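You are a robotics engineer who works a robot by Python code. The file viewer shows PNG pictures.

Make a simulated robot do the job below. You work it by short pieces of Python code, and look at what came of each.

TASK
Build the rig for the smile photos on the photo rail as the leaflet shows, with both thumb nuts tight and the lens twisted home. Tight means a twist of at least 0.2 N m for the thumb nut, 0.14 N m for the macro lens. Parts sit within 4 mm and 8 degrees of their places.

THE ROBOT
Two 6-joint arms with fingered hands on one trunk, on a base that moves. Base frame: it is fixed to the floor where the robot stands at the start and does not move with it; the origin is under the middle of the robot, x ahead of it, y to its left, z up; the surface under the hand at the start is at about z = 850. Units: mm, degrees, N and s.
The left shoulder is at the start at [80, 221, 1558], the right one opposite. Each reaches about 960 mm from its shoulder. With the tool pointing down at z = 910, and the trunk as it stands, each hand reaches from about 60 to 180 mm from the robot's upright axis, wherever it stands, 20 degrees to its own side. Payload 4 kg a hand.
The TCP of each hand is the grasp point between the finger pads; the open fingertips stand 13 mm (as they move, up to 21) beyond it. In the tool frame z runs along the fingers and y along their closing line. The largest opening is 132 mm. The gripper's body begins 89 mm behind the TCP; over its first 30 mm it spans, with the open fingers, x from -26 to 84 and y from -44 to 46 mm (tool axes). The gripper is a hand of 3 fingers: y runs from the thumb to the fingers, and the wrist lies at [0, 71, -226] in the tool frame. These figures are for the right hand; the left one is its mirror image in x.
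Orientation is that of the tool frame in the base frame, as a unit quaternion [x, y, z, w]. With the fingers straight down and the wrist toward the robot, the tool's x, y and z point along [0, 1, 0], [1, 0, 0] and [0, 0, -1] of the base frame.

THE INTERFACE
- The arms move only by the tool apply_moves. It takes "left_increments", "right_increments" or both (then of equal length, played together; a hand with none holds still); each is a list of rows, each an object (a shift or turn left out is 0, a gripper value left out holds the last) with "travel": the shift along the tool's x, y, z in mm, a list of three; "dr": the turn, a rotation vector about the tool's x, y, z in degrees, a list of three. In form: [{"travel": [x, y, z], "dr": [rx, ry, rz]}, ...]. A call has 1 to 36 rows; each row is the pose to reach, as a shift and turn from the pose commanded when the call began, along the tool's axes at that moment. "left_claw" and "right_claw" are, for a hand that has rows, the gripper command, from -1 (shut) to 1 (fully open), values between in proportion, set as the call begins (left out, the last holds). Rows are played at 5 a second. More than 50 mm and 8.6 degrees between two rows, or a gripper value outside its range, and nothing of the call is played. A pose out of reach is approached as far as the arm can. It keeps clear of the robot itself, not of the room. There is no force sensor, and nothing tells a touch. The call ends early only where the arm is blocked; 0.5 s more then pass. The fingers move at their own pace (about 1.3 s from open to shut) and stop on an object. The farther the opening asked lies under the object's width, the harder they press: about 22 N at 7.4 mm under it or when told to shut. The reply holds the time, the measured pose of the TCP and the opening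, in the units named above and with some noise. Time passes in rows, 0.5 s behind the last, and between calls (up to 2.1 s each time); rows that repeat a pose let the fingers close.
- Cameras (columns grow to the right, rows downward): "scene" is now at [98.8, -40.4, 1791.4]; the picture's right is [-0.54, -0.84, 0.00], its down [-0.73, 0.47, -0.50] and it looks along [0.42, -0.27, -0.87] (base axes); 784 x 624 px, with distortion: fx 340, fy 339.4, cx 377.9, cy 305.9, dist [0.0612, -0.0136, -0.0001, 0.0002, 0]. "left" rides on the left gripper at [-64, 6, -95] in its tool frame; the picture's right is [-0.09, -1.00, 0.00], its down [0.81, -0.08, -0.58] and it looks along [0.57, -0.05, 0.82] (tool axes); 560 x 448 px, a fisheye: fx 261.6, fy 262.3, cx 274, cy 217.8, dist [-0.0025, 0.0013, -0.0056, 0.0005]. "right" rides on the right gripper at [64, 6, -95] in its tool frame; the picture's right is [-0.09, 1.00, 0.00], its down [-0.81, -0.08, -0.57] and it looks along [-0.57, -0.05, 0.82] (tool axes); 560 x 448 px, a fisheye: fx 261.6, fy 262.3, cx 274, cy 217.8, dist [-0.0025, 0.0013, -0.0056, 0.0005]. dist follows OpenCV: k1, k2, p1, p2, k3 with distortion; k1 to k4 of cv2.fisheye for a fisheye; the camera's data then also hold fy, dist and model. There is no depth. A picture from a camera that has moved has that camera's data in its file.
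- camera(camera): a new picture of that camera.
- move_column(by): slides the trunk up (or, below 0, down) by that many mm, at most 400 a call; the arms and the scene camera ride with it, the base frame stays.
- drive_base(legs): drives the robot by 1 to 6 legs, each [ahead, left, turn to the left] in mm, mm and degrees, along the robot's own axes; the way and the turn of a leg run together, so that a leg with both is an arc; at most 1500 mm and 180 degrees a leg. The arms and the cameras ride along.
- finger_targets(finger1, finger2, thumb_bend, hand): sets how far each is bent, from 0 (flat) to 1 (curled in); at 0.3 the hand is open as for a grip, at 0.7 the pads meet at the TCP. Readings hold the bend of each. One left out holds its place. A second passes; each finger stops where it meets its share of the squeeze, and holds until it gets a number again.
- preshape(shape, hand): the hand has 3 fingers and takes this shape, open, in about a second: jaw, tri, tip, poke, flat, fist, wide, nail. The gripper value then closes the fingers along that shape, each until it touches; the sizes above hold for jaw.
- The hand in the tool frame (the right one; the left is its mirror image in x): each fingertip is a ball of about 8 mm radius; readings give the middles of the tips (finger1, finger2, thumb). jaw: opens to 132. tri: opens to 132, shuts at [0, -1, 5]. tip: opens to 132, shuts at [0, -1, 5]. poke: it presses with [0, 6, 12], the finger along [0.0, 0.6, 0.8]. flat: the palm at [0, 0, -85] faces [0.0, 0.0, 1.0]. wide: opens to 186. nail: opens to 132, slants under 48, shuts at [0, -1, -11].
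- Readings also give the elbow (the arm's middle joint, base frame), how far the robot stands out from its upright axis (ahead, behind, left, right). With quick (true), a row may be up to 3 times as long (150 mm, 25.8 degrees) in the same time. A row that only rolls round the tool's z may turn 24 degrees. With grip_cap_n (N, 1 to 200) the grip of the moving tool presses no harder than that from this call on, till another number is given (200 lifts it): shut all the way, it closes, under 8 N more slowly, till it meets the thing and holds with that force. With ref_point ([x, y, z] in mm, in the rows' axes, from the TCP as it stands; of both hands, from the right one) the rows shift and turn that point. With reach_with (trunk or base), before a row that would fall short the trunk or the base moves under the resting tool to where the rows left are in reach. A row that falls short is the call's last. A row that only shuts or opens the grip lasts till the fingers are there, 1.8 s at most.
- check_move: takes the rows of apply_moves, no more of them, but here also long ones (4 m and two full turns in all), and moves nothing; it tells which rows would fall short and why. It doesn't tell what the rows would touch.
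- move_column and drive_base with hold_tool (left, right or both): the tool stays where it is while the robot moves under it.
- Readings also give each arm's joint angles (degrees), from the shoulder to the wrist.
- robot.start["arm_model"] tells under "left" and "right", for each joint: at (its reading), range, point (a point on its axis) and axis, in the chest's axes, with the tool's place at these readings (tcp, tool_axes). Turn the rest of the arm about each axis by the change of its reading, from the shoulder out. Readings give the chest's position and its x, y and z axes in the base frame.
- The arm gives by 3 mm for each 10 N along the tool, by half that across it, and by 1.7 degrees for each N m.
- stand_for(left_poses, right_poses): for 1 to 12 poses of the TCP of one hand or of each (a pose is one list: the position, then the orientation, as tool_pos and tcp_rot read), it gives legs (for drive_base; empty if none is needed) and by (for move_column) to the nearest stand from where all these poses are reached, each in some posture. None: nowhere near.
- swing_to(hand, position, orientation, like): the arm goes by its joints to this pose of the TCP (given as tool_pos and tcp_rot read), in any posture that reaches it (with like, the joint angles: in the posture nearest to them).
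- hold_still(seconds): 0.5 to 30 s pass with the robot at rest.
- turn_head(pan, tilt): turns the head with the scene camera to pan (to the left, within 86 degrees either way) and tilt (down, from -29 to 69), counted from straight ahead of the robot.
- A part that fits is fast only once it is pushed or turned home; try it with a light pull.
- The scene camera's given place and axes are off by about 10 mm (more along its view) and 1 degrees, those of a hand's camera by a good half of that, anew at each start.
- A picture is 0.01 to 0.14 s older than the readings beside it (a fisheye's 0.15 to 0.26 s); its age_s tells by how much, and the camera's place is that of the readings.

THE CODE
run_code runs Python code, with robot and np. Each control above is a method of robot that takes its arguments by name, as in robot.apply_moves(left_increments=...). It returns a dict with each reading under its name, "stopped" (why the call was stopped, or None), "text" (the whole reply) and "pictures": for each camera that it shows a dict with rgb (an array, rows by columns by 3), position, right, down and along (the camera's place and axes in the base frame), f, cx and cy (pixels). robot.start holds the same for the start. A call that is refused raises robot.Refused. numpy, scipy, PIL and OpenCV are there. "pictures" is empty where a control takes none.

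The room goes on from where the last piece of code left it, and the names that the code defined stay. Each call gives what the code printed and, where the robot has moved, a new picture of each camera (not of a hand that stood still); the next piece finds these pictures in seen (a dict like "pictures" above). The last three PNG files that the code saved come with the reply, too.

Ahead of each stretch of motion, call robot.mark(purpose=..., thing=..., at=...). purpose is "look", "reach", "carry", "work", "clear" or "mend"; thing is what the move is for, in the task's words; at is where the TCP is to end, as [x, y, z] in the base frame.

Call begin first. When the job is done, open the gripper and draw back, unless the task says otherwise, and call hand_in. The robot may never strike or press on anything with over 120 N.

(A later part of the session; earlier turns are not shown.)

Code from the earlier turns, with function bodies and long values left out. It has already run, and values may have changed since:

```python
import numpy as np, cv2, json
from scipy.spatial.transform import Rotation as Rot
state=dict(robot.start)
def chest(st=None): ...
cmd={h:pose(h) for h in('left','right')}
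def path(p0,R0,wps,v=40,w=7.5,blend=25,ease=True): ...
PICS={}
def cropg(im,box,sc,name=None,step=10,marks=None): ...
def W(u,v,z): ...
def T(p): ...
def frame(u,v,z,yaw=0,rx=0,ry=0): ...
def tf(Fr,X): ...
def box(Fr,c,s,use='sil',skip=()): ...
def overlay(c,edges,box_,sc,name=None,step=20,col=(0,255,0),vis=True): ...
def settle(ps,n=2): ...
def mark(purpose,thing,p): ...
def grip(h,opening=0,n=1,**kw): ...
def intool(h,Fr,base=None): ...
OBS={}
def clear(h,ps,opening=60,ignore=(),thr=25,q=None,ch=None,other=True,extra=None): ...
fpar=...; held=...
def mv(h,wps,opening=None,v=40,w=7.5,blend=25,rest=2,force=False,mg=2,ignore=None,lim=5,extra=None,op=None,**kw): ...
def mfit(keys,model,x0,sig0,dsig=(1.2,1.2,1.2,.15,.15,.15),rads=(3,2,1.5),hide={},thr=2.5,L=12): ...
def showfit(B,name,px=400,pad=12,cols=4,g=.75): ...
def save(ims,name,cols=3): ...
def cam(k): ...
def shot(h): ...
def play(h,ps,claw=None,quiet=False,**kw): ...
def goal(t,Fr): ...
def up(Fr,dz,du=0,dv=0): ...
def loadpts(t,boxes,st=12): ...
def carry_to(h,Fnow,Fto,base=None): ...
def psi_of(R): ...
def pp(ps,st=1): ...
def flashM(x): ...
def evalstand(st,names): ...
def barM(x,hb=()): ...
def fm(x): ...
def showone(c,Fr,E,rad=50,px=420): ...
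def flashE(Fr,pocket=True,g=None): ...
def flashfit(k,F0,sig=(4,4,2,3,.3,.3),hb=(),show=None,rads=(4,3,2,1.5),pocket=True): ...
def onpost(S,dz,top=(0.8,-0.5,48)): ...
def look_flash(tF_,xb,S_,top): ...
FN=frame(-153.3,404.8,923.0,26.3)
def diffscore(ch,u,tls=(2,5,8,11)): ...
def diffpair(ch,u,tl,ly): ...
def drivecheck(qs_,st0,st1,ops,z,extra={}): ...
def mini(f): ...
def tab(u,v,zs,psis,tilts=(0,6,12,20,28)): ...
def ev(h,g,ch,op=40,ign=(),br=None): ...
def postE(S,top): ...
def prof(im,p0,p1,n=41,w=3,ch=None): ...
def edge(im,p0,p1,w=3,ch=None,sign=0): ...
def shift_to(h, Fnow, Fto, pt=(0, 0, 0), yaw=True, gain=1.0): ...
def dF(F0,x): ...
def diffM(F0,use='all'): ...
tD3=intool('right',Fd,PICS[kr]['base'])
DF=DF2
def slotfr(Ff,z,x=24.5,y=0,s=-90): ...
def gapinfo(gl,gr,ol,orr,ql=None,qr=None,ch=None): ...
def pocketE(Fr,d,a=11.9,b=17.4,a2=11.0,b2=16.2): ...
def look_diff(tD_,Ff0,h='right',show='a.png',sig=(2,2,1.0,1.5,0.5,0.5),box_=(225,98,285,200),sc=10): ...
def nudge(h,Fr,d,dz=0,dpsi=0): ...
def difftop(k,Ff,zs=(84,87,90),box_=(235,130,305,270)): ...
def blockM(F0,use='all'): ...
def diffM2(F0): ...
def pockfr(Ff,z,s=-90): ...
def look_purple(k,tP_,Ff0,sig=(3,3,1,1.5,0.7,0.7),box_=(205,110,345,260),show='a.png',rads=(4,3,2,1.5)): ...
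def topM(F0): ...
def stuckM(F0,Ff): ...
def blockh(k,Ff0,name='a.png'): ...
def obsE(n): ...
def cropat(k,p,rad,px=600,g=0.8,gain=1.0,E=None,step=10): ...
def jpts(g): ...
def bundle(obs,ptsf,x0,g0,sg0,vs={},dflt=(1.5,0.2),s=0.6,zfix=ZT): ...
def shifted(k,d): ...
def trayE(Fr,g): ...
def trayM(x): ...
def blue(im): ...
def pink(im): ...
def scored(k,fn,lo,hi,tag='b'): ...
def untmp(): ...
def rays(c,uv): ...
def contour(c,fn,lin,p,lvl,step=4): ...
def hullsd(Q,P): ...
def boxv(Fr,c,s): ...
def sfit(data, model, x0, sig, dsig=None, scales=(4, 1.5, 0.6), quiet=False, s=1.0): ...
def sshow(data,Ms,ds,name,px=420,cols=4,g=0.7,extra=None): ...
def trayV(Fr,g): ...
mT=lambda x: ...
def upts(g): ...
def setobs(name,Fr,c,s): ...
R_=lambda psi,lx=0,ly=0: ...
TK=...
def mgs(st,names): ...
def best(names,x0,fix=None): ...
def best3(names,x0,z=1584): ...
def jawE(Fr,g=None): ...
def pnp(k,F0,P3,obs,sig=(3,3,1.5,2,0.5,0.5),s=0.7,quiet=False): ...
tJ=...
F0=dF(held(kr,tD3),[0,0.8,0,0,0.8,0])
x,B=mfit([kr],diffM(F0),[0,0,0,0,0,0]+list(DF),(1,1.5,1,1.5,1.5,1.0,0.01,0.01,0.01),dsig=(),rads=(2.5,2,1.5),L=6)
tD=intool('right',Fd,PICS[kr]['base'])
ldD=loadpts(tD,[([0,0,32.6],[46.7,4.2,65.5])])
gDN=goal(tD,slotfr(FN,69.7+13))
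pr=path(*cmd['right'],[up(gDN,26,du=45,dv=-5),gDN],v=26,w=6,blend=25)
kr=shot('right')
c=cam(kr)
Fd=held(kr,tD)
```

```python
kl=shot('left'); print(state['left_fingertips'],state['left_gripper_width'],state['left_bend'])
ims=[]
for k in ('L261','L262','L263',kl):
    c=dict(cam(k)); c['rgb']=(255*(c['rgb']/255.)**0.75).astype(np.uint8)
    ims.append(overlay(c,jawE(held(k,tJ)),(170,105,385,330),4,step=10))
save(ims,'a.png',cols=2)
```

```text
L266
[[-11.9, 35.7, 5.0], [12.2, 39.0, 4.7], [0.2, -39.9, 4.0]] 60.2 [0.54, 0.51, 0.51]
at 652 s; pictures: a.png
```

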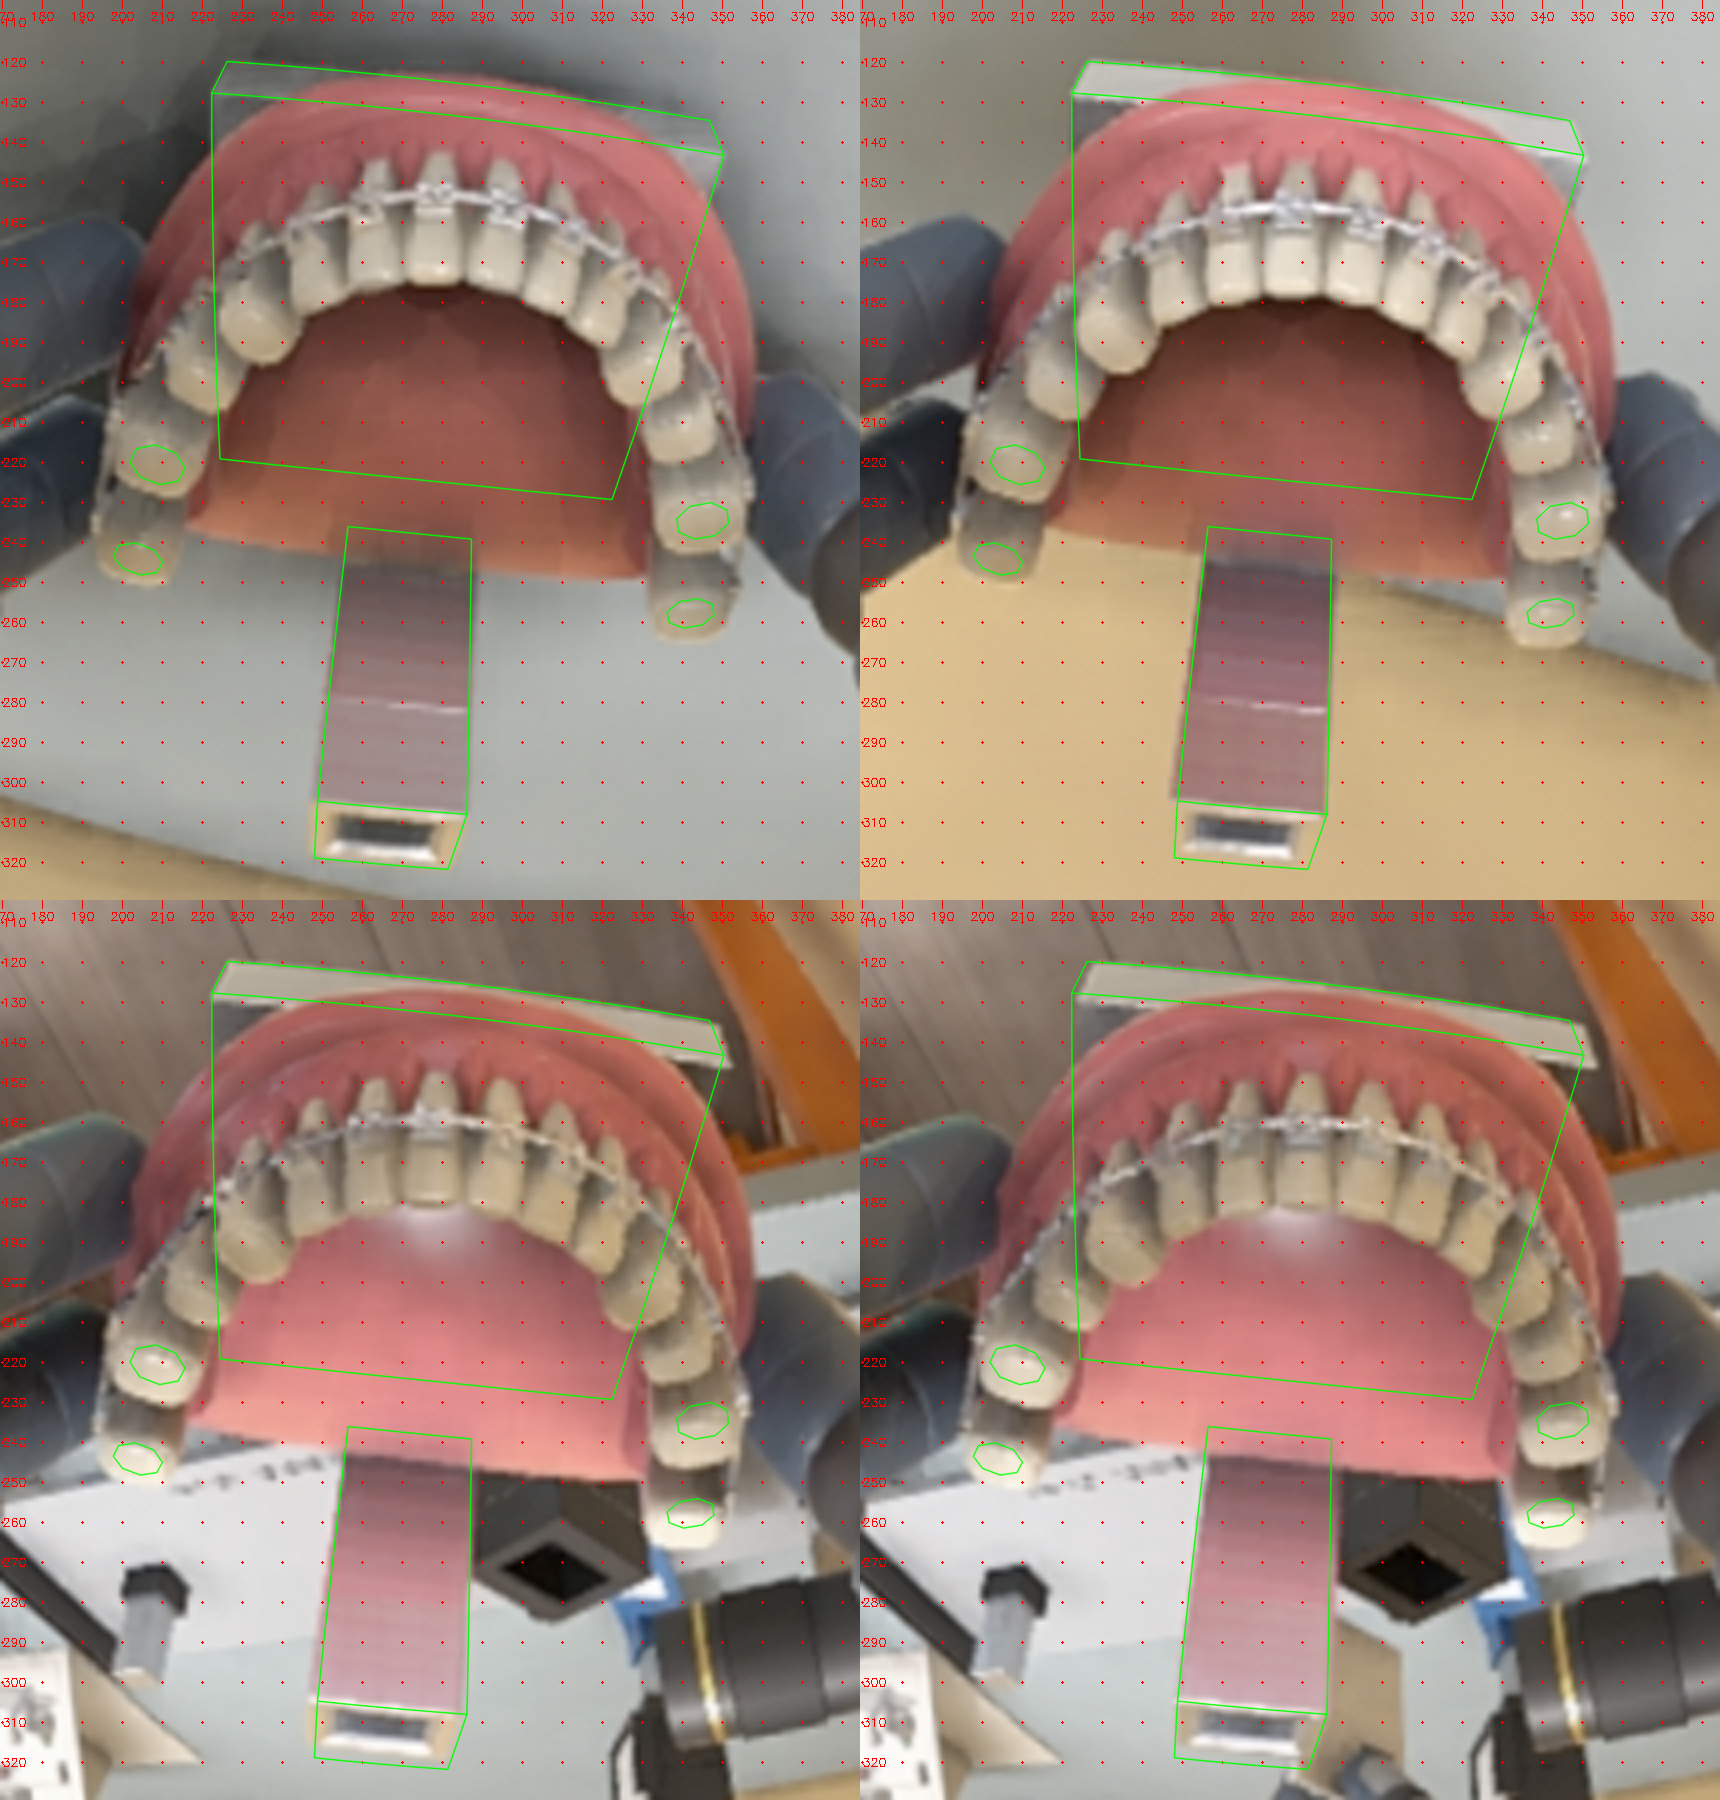

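```python
F0=dF(held(kr,tD),[-1.3,1.2,0,0,1.3,1.5])
x,B=mfit([kr],diffM(F0),[0,0,0,0,0,0]+list(DF),(1.5,1.5,1,1.5,1.5,2.0,0.01,0.01,0.01),dsig=(),rads=(2.5,2,1.5),L=6)
Fd=dF(F0,x); tD=intool('right',Fd,PICS[kr]['base']); print(np.round(tD[0],2),np.degrees(Rot.from_matrix(tD[1]@np.diag([-1,1,-1])).as_rotvec()).round(1),fpar(Fd))
hbD=[(Fd,[0,0,DF[2]/2],np.array(DF)+1.5)]
Fr_,t=flashfit(kr,FN,sig=(3,3,1.0,2,0.7,0.7),hb=hbD)
print('diff bottom in flash',(Fr_[1].T@(Fd[0]-Fr_[0])).round(1),'top',(Fr_[1].T@(tf(Fd,np.array([0,0,65.]))-Fr_[0])).round(1),'yaw',round(fpar(Fd)[3]-fpar(Fr_)[3],1))
c=dict(cam(kr)); c['rgb']=(255*np.clip(c['rgb']/255.*1.5,0,1)**0.6).astype(np.uint8)
save([cropg(c['rgb'],(185,95,295,265),6),overlay(c,flashE(Fr_)[0]+box(Fd,[0,0,DF[2]/2],DF,'all'),(185,95,295,265),6,step=10)],'a.png',cols=2)
print(state['right_fingertips'])
```

```text
n,med px [(90, 0.23)]
x [-0.2  0.6 -0.7  1.4  0.8  0.5 46.3  4.  65.3]
sd [0.3 0.1 0.4 0.1 0.1 0.2 0.  0.  0. ]
[ 1.  -6.4 61.8] [4.6 0.6 2. ] [-129.   412.1 1005.1  -62.3    2.1    1.9]
n,med px [(142, 0.34)]
x [ 1.2  0.1  2.6  0.4 -0.4 -0.8]
sd [0.4 0.2 0.3 0.2 0.2 0.3]
pose [-152.2  405.4  925.6   26.7   -0.4   -0.8] in hand [  5.1 -39.1 138.1]
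diff bottom in flash [24.8 -5.  79.1] top [ 23.3  -7.7 144.1] yaw -89.1
[[12.0, 7.1, 4.8], [-12.2, 6.8, 4.8], [-0.3, -10.2, 4.0]]
at 652 s; pictures: a.png
```

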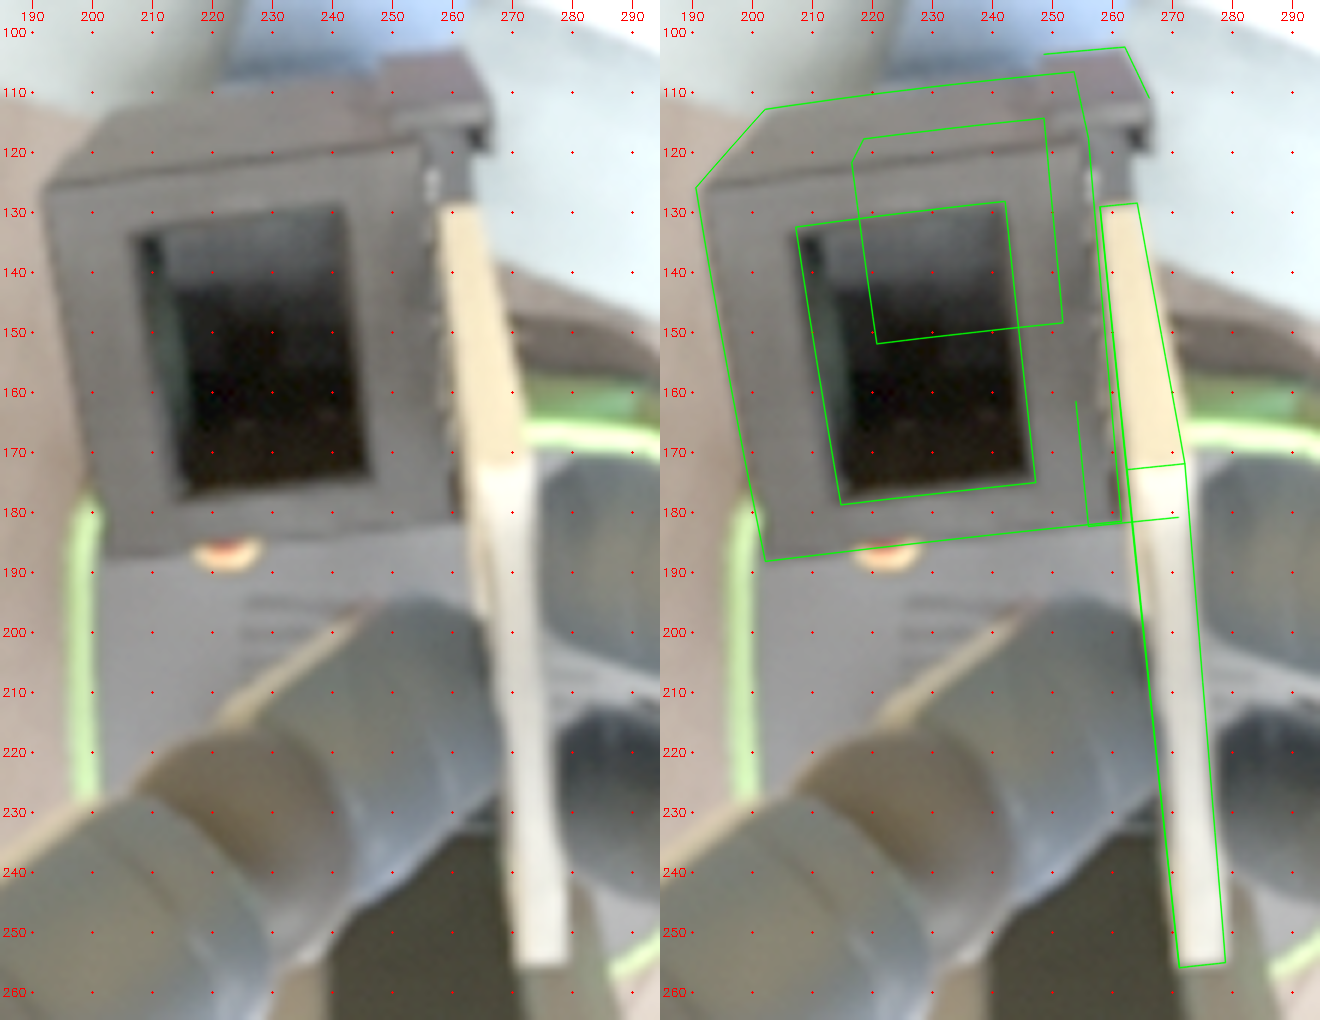

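```python
Fr0=frame(*fpar(Fr_)[:4])
Fd_=dF(Fd,[0,0,0,-0.4,-0.4,-0.2])
g=carry_to('right',Fd_,slotfr(Fr0,71.5,x=24.8,y=-1.0)); print(T(g[0]-cmd['right'][0]),psi_of(g[1]))
mark('carry','second diffuser into the near flash head',g[0]+W(0,0,-48))
mv('right',[g],v=5,w=2,rest=2)
kr,Fd,Fr_=look_diff(tD,Fr_,box_=(225,98,295,260),sc=7)
```

```text
[ 0.2  6.  -8.2] -60.8
right t 653.4 T [-128.   418.1 1056.9] d [ 1.8 -3.2 -2. ] w 0.3 mg 22.6
R267
n,med px [(91, 0.13)]
x [-0.  -0.1 -0.   0.1 -0.1  0.1 46.3  4.  65.3]
sd [0.2 0.1 0.2 0.1 0.1 0.2 0.  0.  0. ]
n,med px [(121, 0.28)]
x [-1.6 -0.7 -1.1  0.1  0.3 -0.3]
sd [0.3 0.2 0.4 0.2 0.2 0.3]
pose [-153.3  404.   924.5   26.8   -0.2   -1. ] in hand [  1.5 -40.4 129.8]
diff bottom in flash [28.8  1.  70.3] top [ 29.4   0.3 135.3] yaw -89.5
at 653 s; pictures: scene, right, a.png
```

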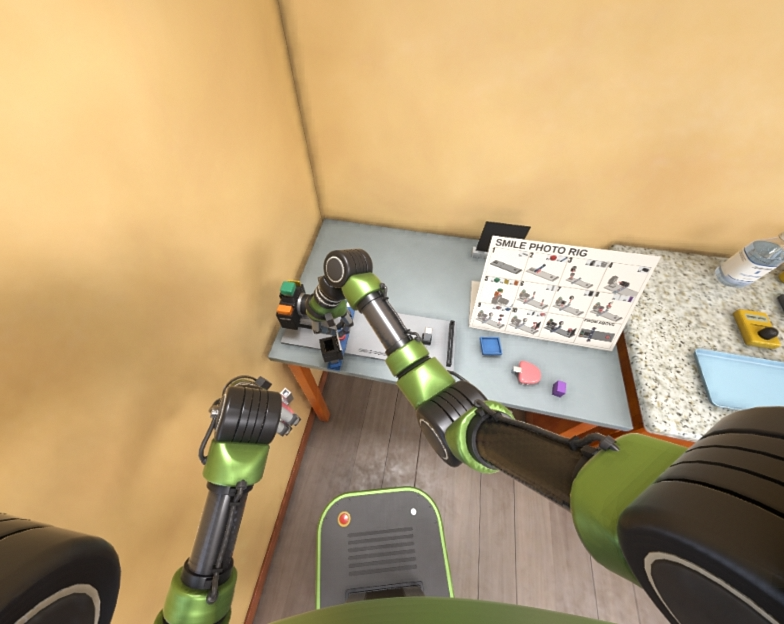

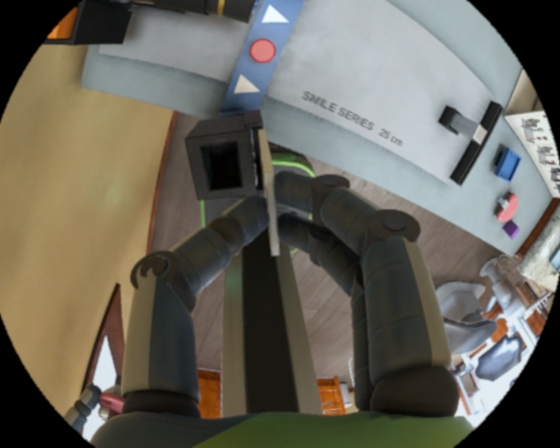

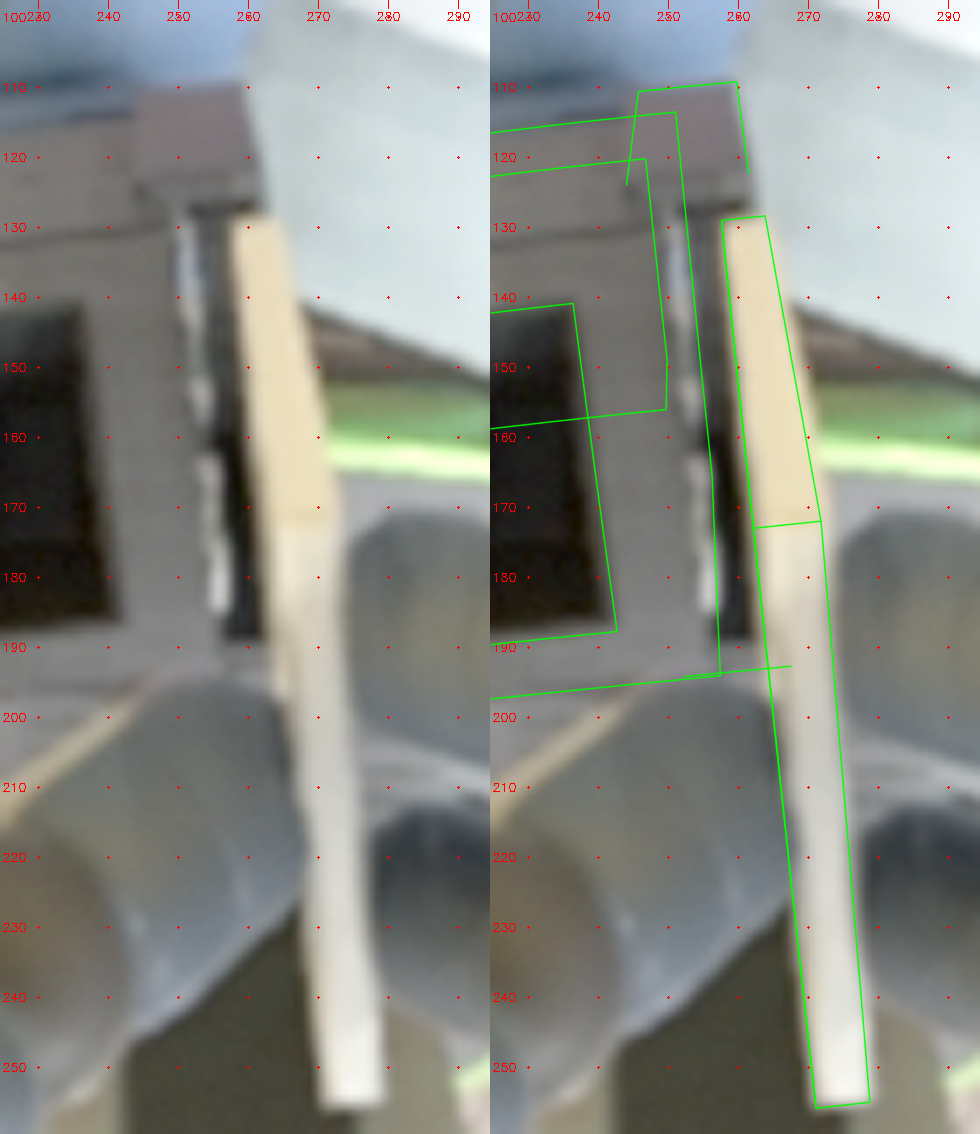

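```python
g=nudge('right',Fr_,(-3.9,-0.8),-2.5,-0.3)
mv('right',[g],v=3,rest=2)
kr,Fd,Fr_=look_diff(tD,Fr_,box_=(225,98,295,210))
```

```text
right t 654.7 T [-130.9  416.2 1057. ] d [ 2.  -2.7  0.6] w 0.3 mg 23.3
R268
n,med px [(88, 0.18)]
x [ 0.   0.1  0.   0.  -0.  -0.1 46.3  4.  65.3]
sd [0.2 0.1 0.2 0.1 0.1 0.3 0.  0.  0. ]
n,med px [(118, 0.24)]
x [ 0.4  0.1  0.9  0.  -0.4 -0.1]
sd [0.3 0.2 0.4 0.2 0.2 0.3]
pose [-153.   404.3  925.4   26.8   -0.6   -1.1] in hand [  1.6 -36.5 128.8]
diff bottom in flash [25.2  0.2 69.1] top [ 25.8  -0.7 134.1] yaw -89.7
at 655 s; pictures: scene, right, a.png
```

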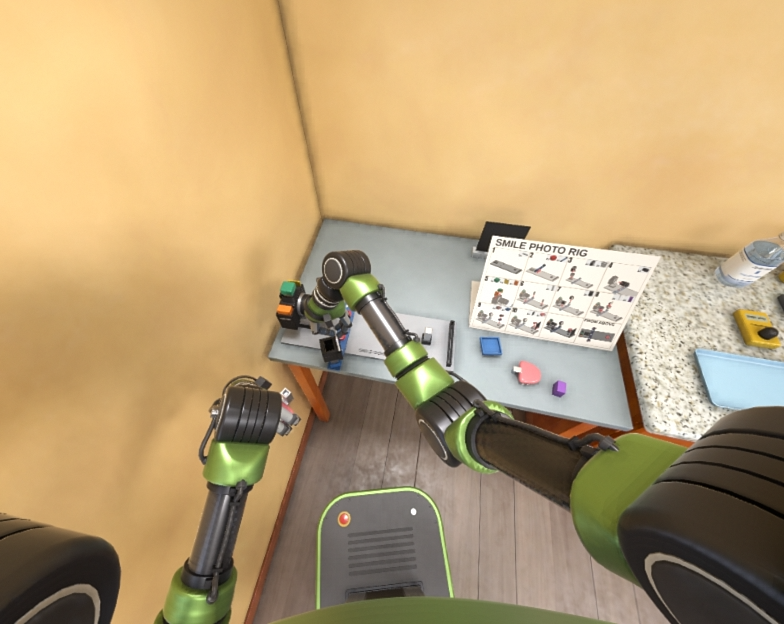

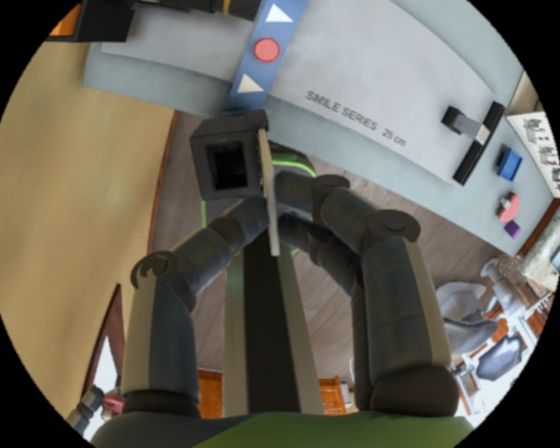

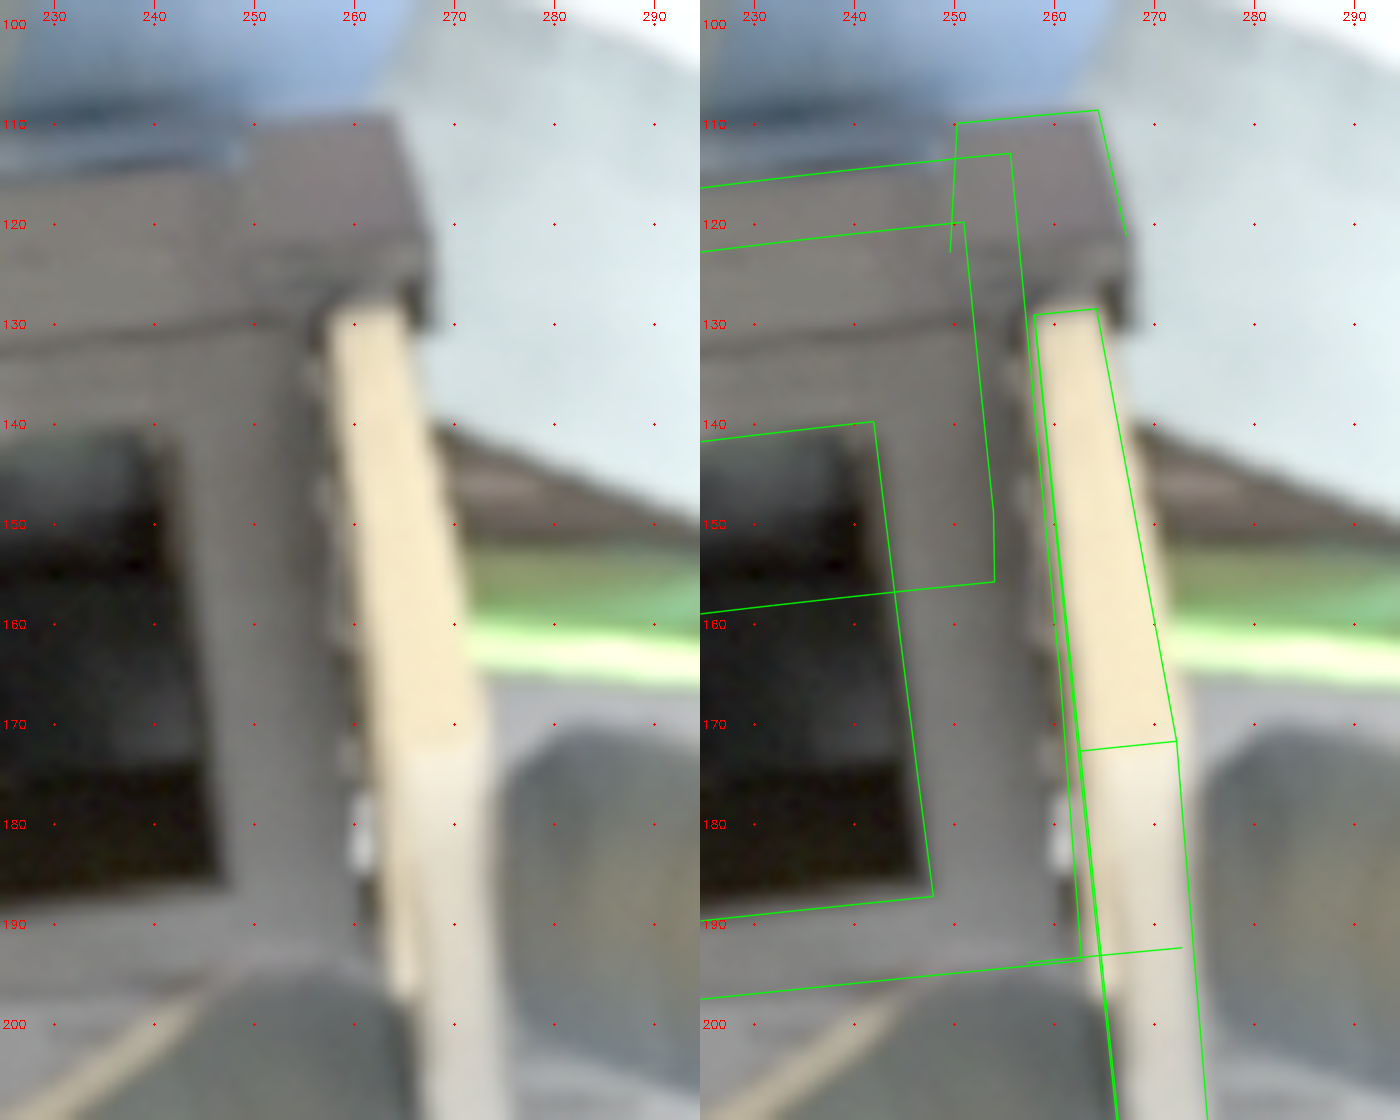

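```python
import inspect
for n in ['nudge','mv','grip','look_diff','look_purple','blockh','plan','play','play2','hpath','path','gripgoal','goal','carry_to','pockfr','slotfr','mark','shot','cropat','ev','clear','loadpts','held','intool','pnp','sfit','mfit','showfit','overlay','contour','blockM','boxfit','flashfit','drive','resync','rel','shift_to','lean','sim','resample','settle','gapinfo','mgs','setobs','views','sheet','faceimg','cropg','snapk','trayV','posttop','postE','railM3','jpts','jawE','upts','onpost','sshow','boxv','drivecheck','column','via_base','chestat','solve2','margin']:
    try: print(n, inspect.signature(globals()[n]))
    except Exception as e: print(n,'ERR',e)
print(state.keys())
print(pp(cmd['right']) if callable(pp) else '')
print(fpar(Fr_))
print(list(TK.keys()))
print(list(OBS.keys()))
```

```text
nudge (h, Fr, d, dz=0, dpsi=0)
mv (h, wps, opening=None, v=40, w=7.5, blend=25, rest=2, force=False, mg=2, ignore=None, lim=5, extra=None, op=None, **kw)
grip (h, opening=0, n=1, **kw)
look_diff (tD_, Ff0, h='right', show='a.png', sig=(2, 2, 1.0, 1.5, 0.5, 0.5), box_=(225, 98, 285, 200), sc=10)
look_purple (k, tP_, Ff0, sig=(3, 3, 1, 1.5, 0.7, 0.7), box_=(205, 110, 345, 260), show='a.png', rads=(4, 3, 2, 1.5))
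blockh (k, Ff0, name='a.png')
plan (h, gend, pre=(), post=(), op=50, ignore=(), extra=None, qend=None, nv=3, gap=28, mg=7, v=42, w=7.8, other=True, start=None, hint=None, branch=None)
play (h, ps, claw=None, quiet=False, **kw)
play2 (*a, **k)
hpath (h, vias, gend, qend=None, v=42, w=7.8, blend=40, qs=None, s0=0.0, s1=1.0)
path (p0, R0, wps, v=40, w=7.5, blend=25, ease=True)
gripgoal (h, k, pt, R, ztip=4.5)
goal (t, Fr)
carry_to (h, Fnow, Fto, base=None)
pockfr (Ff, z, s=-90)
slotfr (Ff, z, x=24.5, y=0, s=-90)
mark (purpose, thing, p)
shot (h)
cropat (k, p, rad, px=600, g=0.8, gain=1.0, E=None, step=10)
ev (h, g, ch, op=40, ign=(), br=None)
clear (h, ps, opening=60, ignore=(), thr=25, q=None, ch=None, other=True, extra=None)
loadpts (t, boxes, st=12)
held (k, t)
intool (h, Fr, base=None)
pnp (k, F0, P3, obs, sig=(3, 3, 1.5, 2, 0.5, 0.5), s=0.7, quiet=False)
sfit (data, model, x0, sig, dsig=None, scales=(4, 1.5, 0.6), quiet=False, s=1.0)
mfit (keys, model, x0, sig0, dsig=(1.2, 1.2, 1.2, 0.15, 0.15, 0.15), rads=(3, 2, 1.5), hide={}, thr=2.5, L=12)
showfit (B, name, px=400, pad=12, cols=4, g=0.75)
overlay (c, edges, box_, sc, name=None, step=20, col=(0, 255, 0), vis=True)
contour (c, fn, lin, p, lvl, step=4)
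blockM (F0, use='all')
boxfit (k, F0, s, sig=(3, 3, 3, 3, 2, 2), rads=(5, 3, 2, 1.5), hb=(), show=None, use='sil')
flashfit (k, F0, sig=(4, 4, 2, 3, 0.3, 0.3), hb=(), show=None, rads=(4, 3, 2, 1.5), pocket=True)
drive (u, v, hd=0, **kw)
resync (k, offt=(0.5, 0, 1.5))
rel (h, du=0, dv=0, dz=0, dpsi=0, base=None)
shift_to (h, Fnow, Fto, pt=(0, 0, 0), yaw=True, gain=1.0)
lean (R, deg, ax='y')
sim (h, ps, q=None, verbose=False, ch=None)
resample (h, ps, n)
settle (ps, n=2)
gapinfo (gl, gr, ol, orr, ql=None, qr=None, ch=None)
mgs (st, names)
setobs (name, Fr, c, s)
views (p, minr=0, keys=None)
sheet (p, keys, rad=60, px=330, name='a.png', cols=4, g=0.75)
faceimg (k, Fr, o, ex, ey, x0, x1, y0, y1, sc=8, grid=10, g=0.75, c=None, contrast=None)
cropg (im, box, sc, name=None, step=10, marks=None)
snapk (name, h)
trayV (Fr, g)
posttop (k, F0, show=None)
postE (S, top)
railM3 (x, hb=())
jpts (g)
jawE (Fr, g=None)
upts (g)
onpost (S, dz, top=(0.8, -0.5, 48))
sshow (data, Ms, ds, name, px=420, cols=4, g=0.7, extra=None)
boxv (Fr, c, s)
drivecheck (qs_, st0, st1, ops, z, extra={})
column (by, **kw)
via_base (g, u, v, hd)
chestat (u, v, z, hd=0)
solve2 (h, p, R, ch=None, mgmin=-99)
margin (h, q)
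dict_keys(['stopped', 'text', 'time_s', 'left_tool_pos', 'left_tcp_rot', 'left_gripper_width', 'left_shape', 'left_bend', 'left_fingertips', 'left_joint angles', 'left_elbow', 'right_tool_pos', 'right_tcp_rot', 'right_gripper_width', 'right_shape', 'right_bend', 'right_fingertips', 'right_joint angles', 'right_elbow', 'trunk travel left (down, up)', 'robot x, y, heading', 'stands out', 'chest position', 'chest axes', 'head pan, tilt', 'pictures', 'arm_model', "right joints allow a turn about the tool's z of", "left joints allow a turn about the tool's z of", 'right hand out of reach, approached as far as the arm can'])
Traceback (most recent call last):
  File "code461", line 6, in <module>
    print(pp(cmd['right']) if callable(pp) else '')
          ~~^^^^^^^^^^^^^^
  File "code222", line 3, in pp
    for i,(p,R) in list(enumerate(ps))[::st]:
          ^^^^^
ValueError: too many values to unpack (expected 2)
at 655 s; pictures: none, as the robot has not moved
```

```python
print(T(cmd['right'][0]), psi_of(cmd['right'][1]))
print(fpar(Fr_))
print(list(TK.keys()))
print(list(OBS.keys()))
for f in [nudge,mv,grip,look_diff]:
    print('-----',f.__name__); 
    try: print(mini(f))
    except Exception as e: print(e)
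```

```text
[-133.   418.9 1056.4] -61.1
[-153.   404.3  925.4   26.8   -0.5   -1.1]
['dH', 'dS', 'pP', 'pL', 'pS', 'pH', 'tP', 'tH', 'lS', 'lH', 'uP', 'uL', 'uS', 'uH']
['wallL', 'wallB', 'table', 'leaflet', 'rail', 'slot', 'psock', 'csock', 'backdrop', 'ujaw', 'tray', 'purple2', 'bar', 'bsockN', 'bsockF', 'bdholder', 'nutF', 'nutN', 'counter', 'riser', 'camring', 'camfoot', 'lens', 'cammain', 'shoe', 'battery', 'rack', 'camera', 'camtop', 'card', 'rib1', 'trigger', 'postR', 'postF', 'postN', 'flashN', 'flashF', 'diffF', 'purpF']
----- nudge
frame 0 0 0 fpar Fr (1) 3 [] (4) 1 [] np .array d 0 [] d 1 [] 0.0 l3 (1) @ →v; cmd h [] →p, R; p, v + W 0 0 dz (3) + Rot .from_euler 'z' dpsi True ('degrees',) (3) .as_matrix (0) R @ t2 RET ;
----- mv
path l0 cmd h [] wps v w blend (6) (0) →ps; ignore J state h '_gripper_width' + [] →cur, op; J op J opening J opening 0 bool(==) J cur J cur, opening t2 →o_; clear h, ps o_ ignore 15 extra ('thr', 'extra') (6) →m; →e; →o; any lim t1 <fn> o .values (0) (0) (1) →bad; J sim h, ps (2) →m; →e; →qs; False →bad; m mg bool(<) J e 1 bool(>) J bad J force J RuntimeError 'not moved: margin ' m ' err ' e s4 (1) play h settle ps, rest (2) opening J None J opening 0 bool(>) J claw opening (1) J -1 t3 'quiet' True m1 kw (1) →r; print h 't' r 'time_s' [] 'T' T pose h (1) 0 [] (1) 'd' T pose h (1) 0 [] cmd h [] 0 [] - (1) 'w' state h '_gripper_width' + [] 'mg' m (11) r 'stopped' [] J RuntimeError 'stopped' (1) r RET ;
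----- grip
play h cmd h [] l1 n * opening 0 bool(>) J claw opening (1) J -1 t3 m0 kw (1) →r; print '   T' T pose h (1) 0 [] (1) 'tips' state h '_fingertips' + [] (4) r RET ;
----- look_diff
shot h (1) →k; held k, tD_ (2) →F0; mfit k l1 diffM F0 (1) l0 (0, 0, 0, 0, 0, 0) list DF (1) + (0.4, 0.6, 0.3, 1.0, 1.0, 0.5, 0.01, 0.01, 0.01) () (2, 1.5) 6 ('dsig', 'rads', 'L') (7) →x, B; dF F0, x (2) →Fd, Fd; 0 0 DF 2 [] 2 / l3 np .array DF (1) 1.5 + t3 l1 →hb; flashfit k, Ff0 sig, hb ('sig', 'hb') (4) →Ff, t; print 'diff bottom in flash' Ff 1 [] .T Fd 0 [] Ff 0 [] - @ .round 1 (1) 'top' Ff 1 [] .T tf Fd np .array l0 (0, 0, 65.0) (1) (2) Ff 0 [] - @ .round 1 (1) 'yaw' round fpar Fd (1) 3 [] fpar Ff (1) 3 [] - 1 (2) (6) dict cam k (1) (1) →c; 255 np .clip c 'rgb' [] 255.0 / 1.5 * 0 1 (3) 0.6 ** * .astype np .uint8 (1) c 'rgb' →; save cropg c 'rgb' [] box_, sc (3) overlay c flashE Ff (1) 0 [] box Fd 0 0 DF 2 [] 2 / l3 DF 'all' (4) + box_, sc 10 ('step',) (5) l2 show 2 ('cols',) (3) k, Fd Ff t3 RET ;
at 655 s; pictures: none, as the robot has not moved
```

```python
mark('carry','diffuser',W(-132,418,1010))
mv('right',[nudge('right',Fr_,(-0.9,-0.3),-2)],v=15)
kr,Fd,Fr_=look_diff(tD,Fr_)
print(fpar(Fr_))
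```

```text
right t 655.4 T [-131.6  415.9 1054.6] d [ 2.1 -2.3  0.2] w 0.3 mg 24.2
R269
n,med px [(49, 0.2)]
x [ 0.1  0.4 -0.   0.7  0.4 -0.1 46.3  4.  65.3]
sd [0.2 0.2 0.2 0.2 0.2 0.3 0.  0.  0. ]
n,med px [(121, 0.24)]
x [-0.3 -0.2 -0.7 -0.  -0.   0. ]
sd [0.3 0.2 0.3 0.2 0.2 0.3]
pose [-153.2  403.9  924.7   26.7   -0.6   -1.1] in hand [  2.  -35.2 127. ]
diff bottom in flash [24.4 -0.3 67.1] top [ 24.5  -1.3 132.1] yaw -88.9
[-153.2  403.9  924.7   26.7   -0.6   -1.1]
at 655 s; pictures: scene, a.png
```

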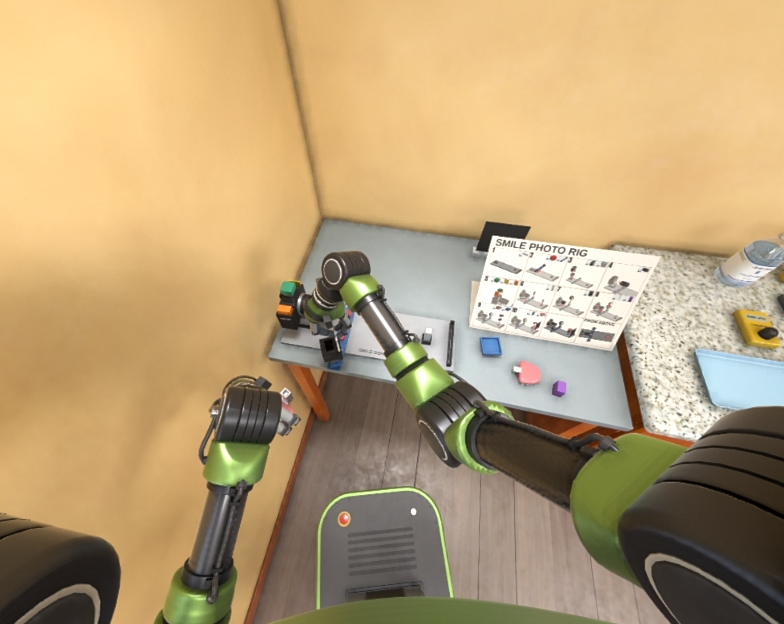

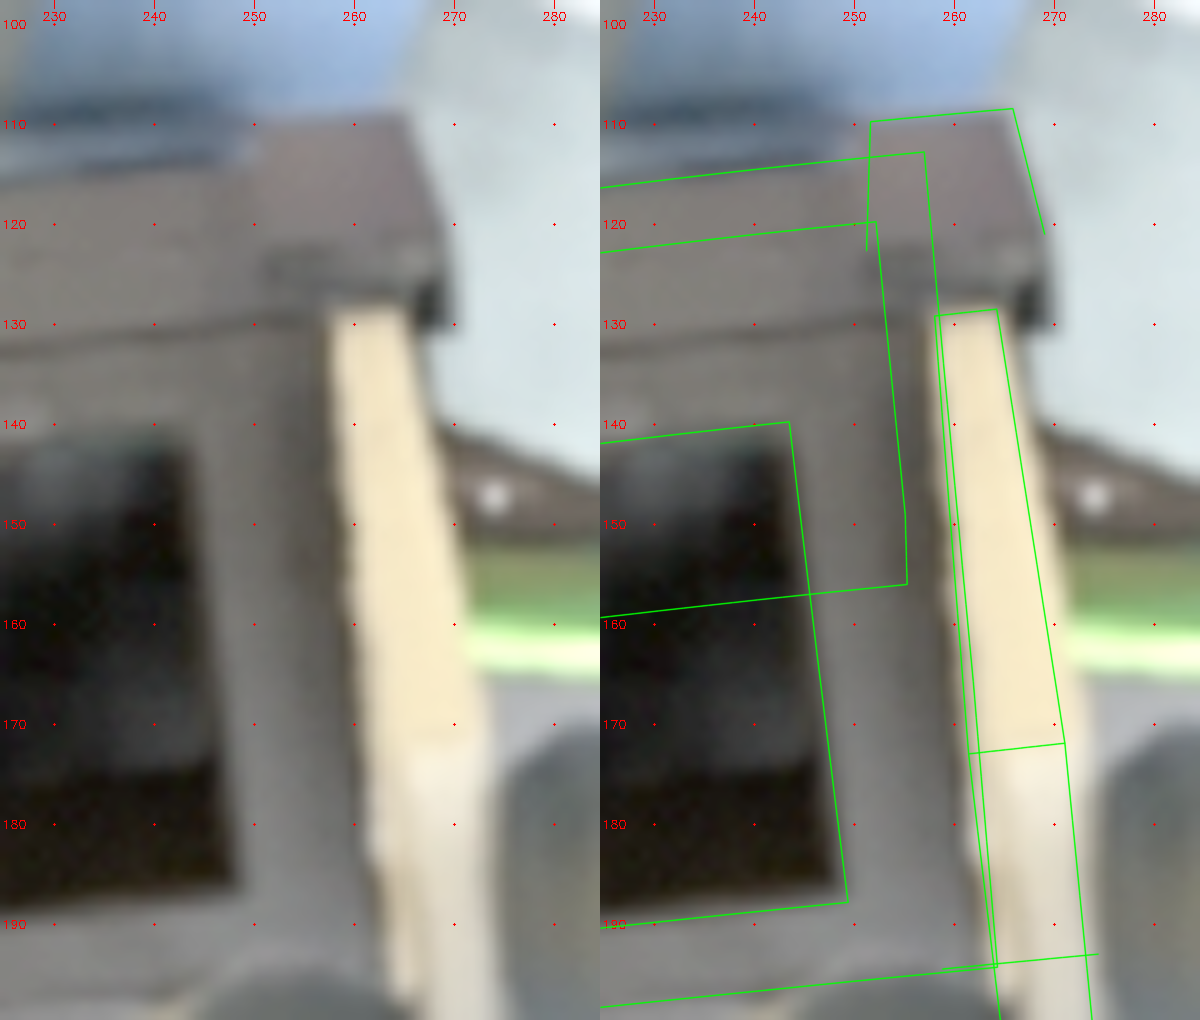

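```python
mv('right',[nudge('right',Fr_,(-0.1,0.0),-11,-0.5)],v=15)
kr,Fd,Fr_=look_diff(tD,Fr_)
print(fpar(Fr_))
```

```text
right t 656.4 T [-132.6  415.2 1042.4] d [ 1.1 -3.  -1. ] w 0.3 mg 25.1
R270
n,med px [(89, 0.17)]
x [-0.1  0.4 -0.  -0.2  0.2  0.2 46.3  4.  65.3]
sd [0.3 0.1 0.2 0.1 0.1 0.3 0.  0.  0. ]
n,med px [(113, 0.2)]
x [-0.5  0.6 -0.8 -0.3 -0.2 -0.1]
sd [0.3 0.2 0.3 0.2 0.2 0.3]
pose [-153.8  404.2  923.9   26.5   -0.7   -1.2] in hand [  1.6 -33.4 116.2]
diff bottom in flash [23.6  0.  56.2] top [ 24.   -1.4 121.2] yaw -90.1
[-153.9  404.2  923.9   26.5   -0.7   -1.2]
at 656 s; pictures: scene, right, a.png
```

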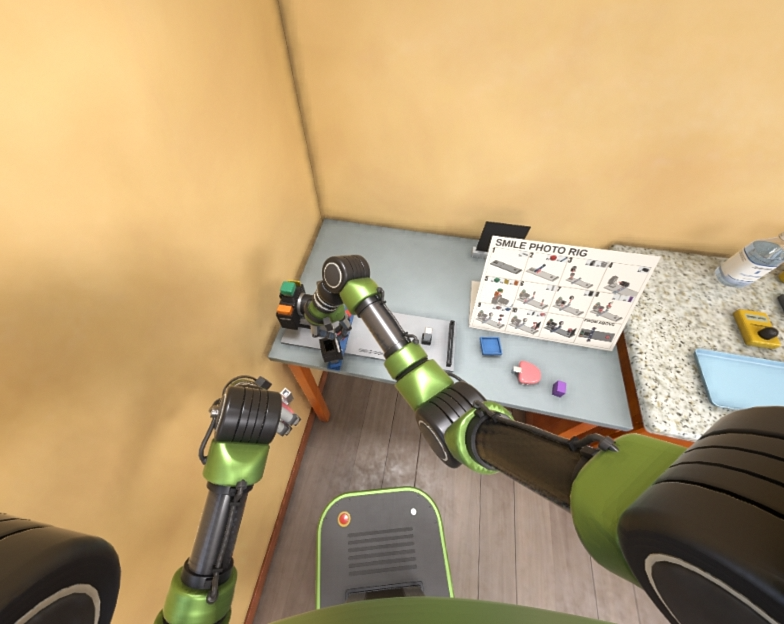

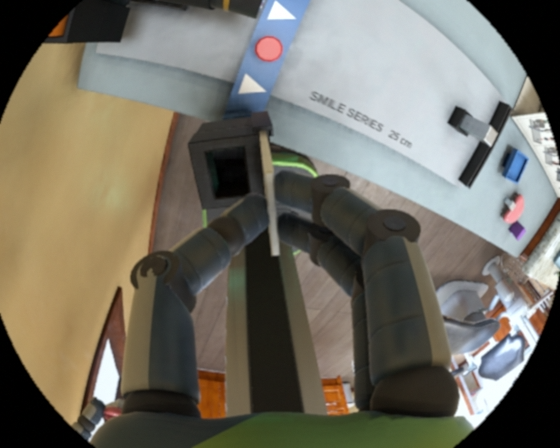

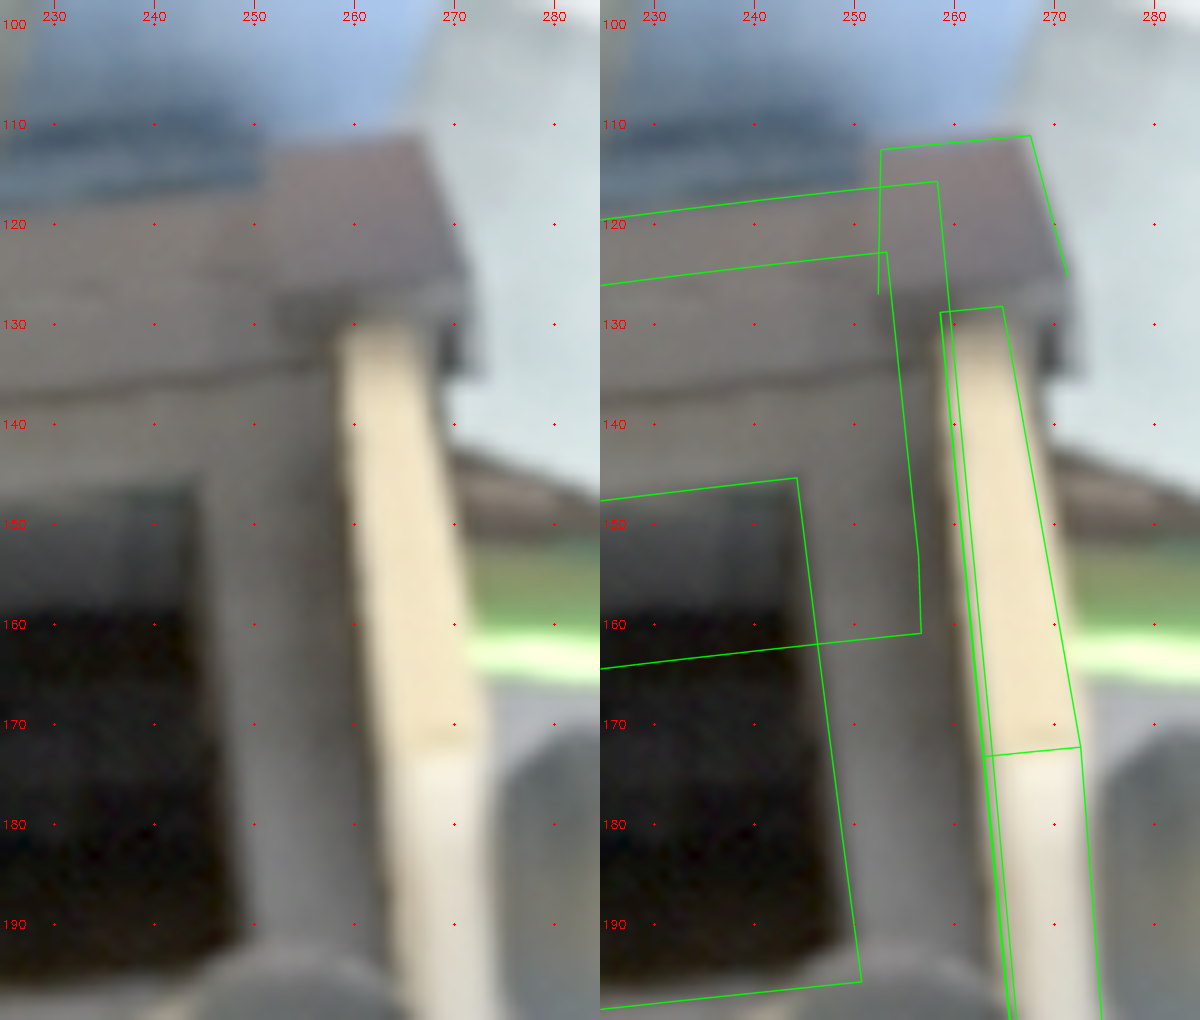

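```python
mv('right',[nudge('right',Fr_,(0.4,0.3),-32,0)],v=18)
kr,Fd,Fr_=look_diff(tD,Fr_,box_=(225,98,295,230),sc=8)
print(fpar(Fr_))
```

```text
right t 657.6 T [-131.7  414.3 1011.4] d [ 1.8 -4.4  0. ] w 0.5 mg 26.5
R271
n,med px [(62, 0.26)]
x [-0.1  0.5  0.1 -0.6  0.  -0.1 46.3  4.  65.3]
sd [0.3 0.1 0.2 0.1 0.1 0.3 0.  0.  0. ]
n,med px [(94, 0.29)]
x [ 0.4 -0.3  0.5  0.2  0.6 -0.1]
sd [0.3 0.1 0.4 0.2 0.2 0.3]
pose [-153.4  404.1  924.4   26.7   -0.1   -1.3] in hand [  2.4 -31.2  85.1]
diff bottom in flash [23.7 -0.4 25. ] top [24.4 -0.7 90. ] yaw -90.8
[-153.4  404.1  924.4   26.7   -0.1   -1.3]
at 658 s; pictures: scene, right, a.png
```

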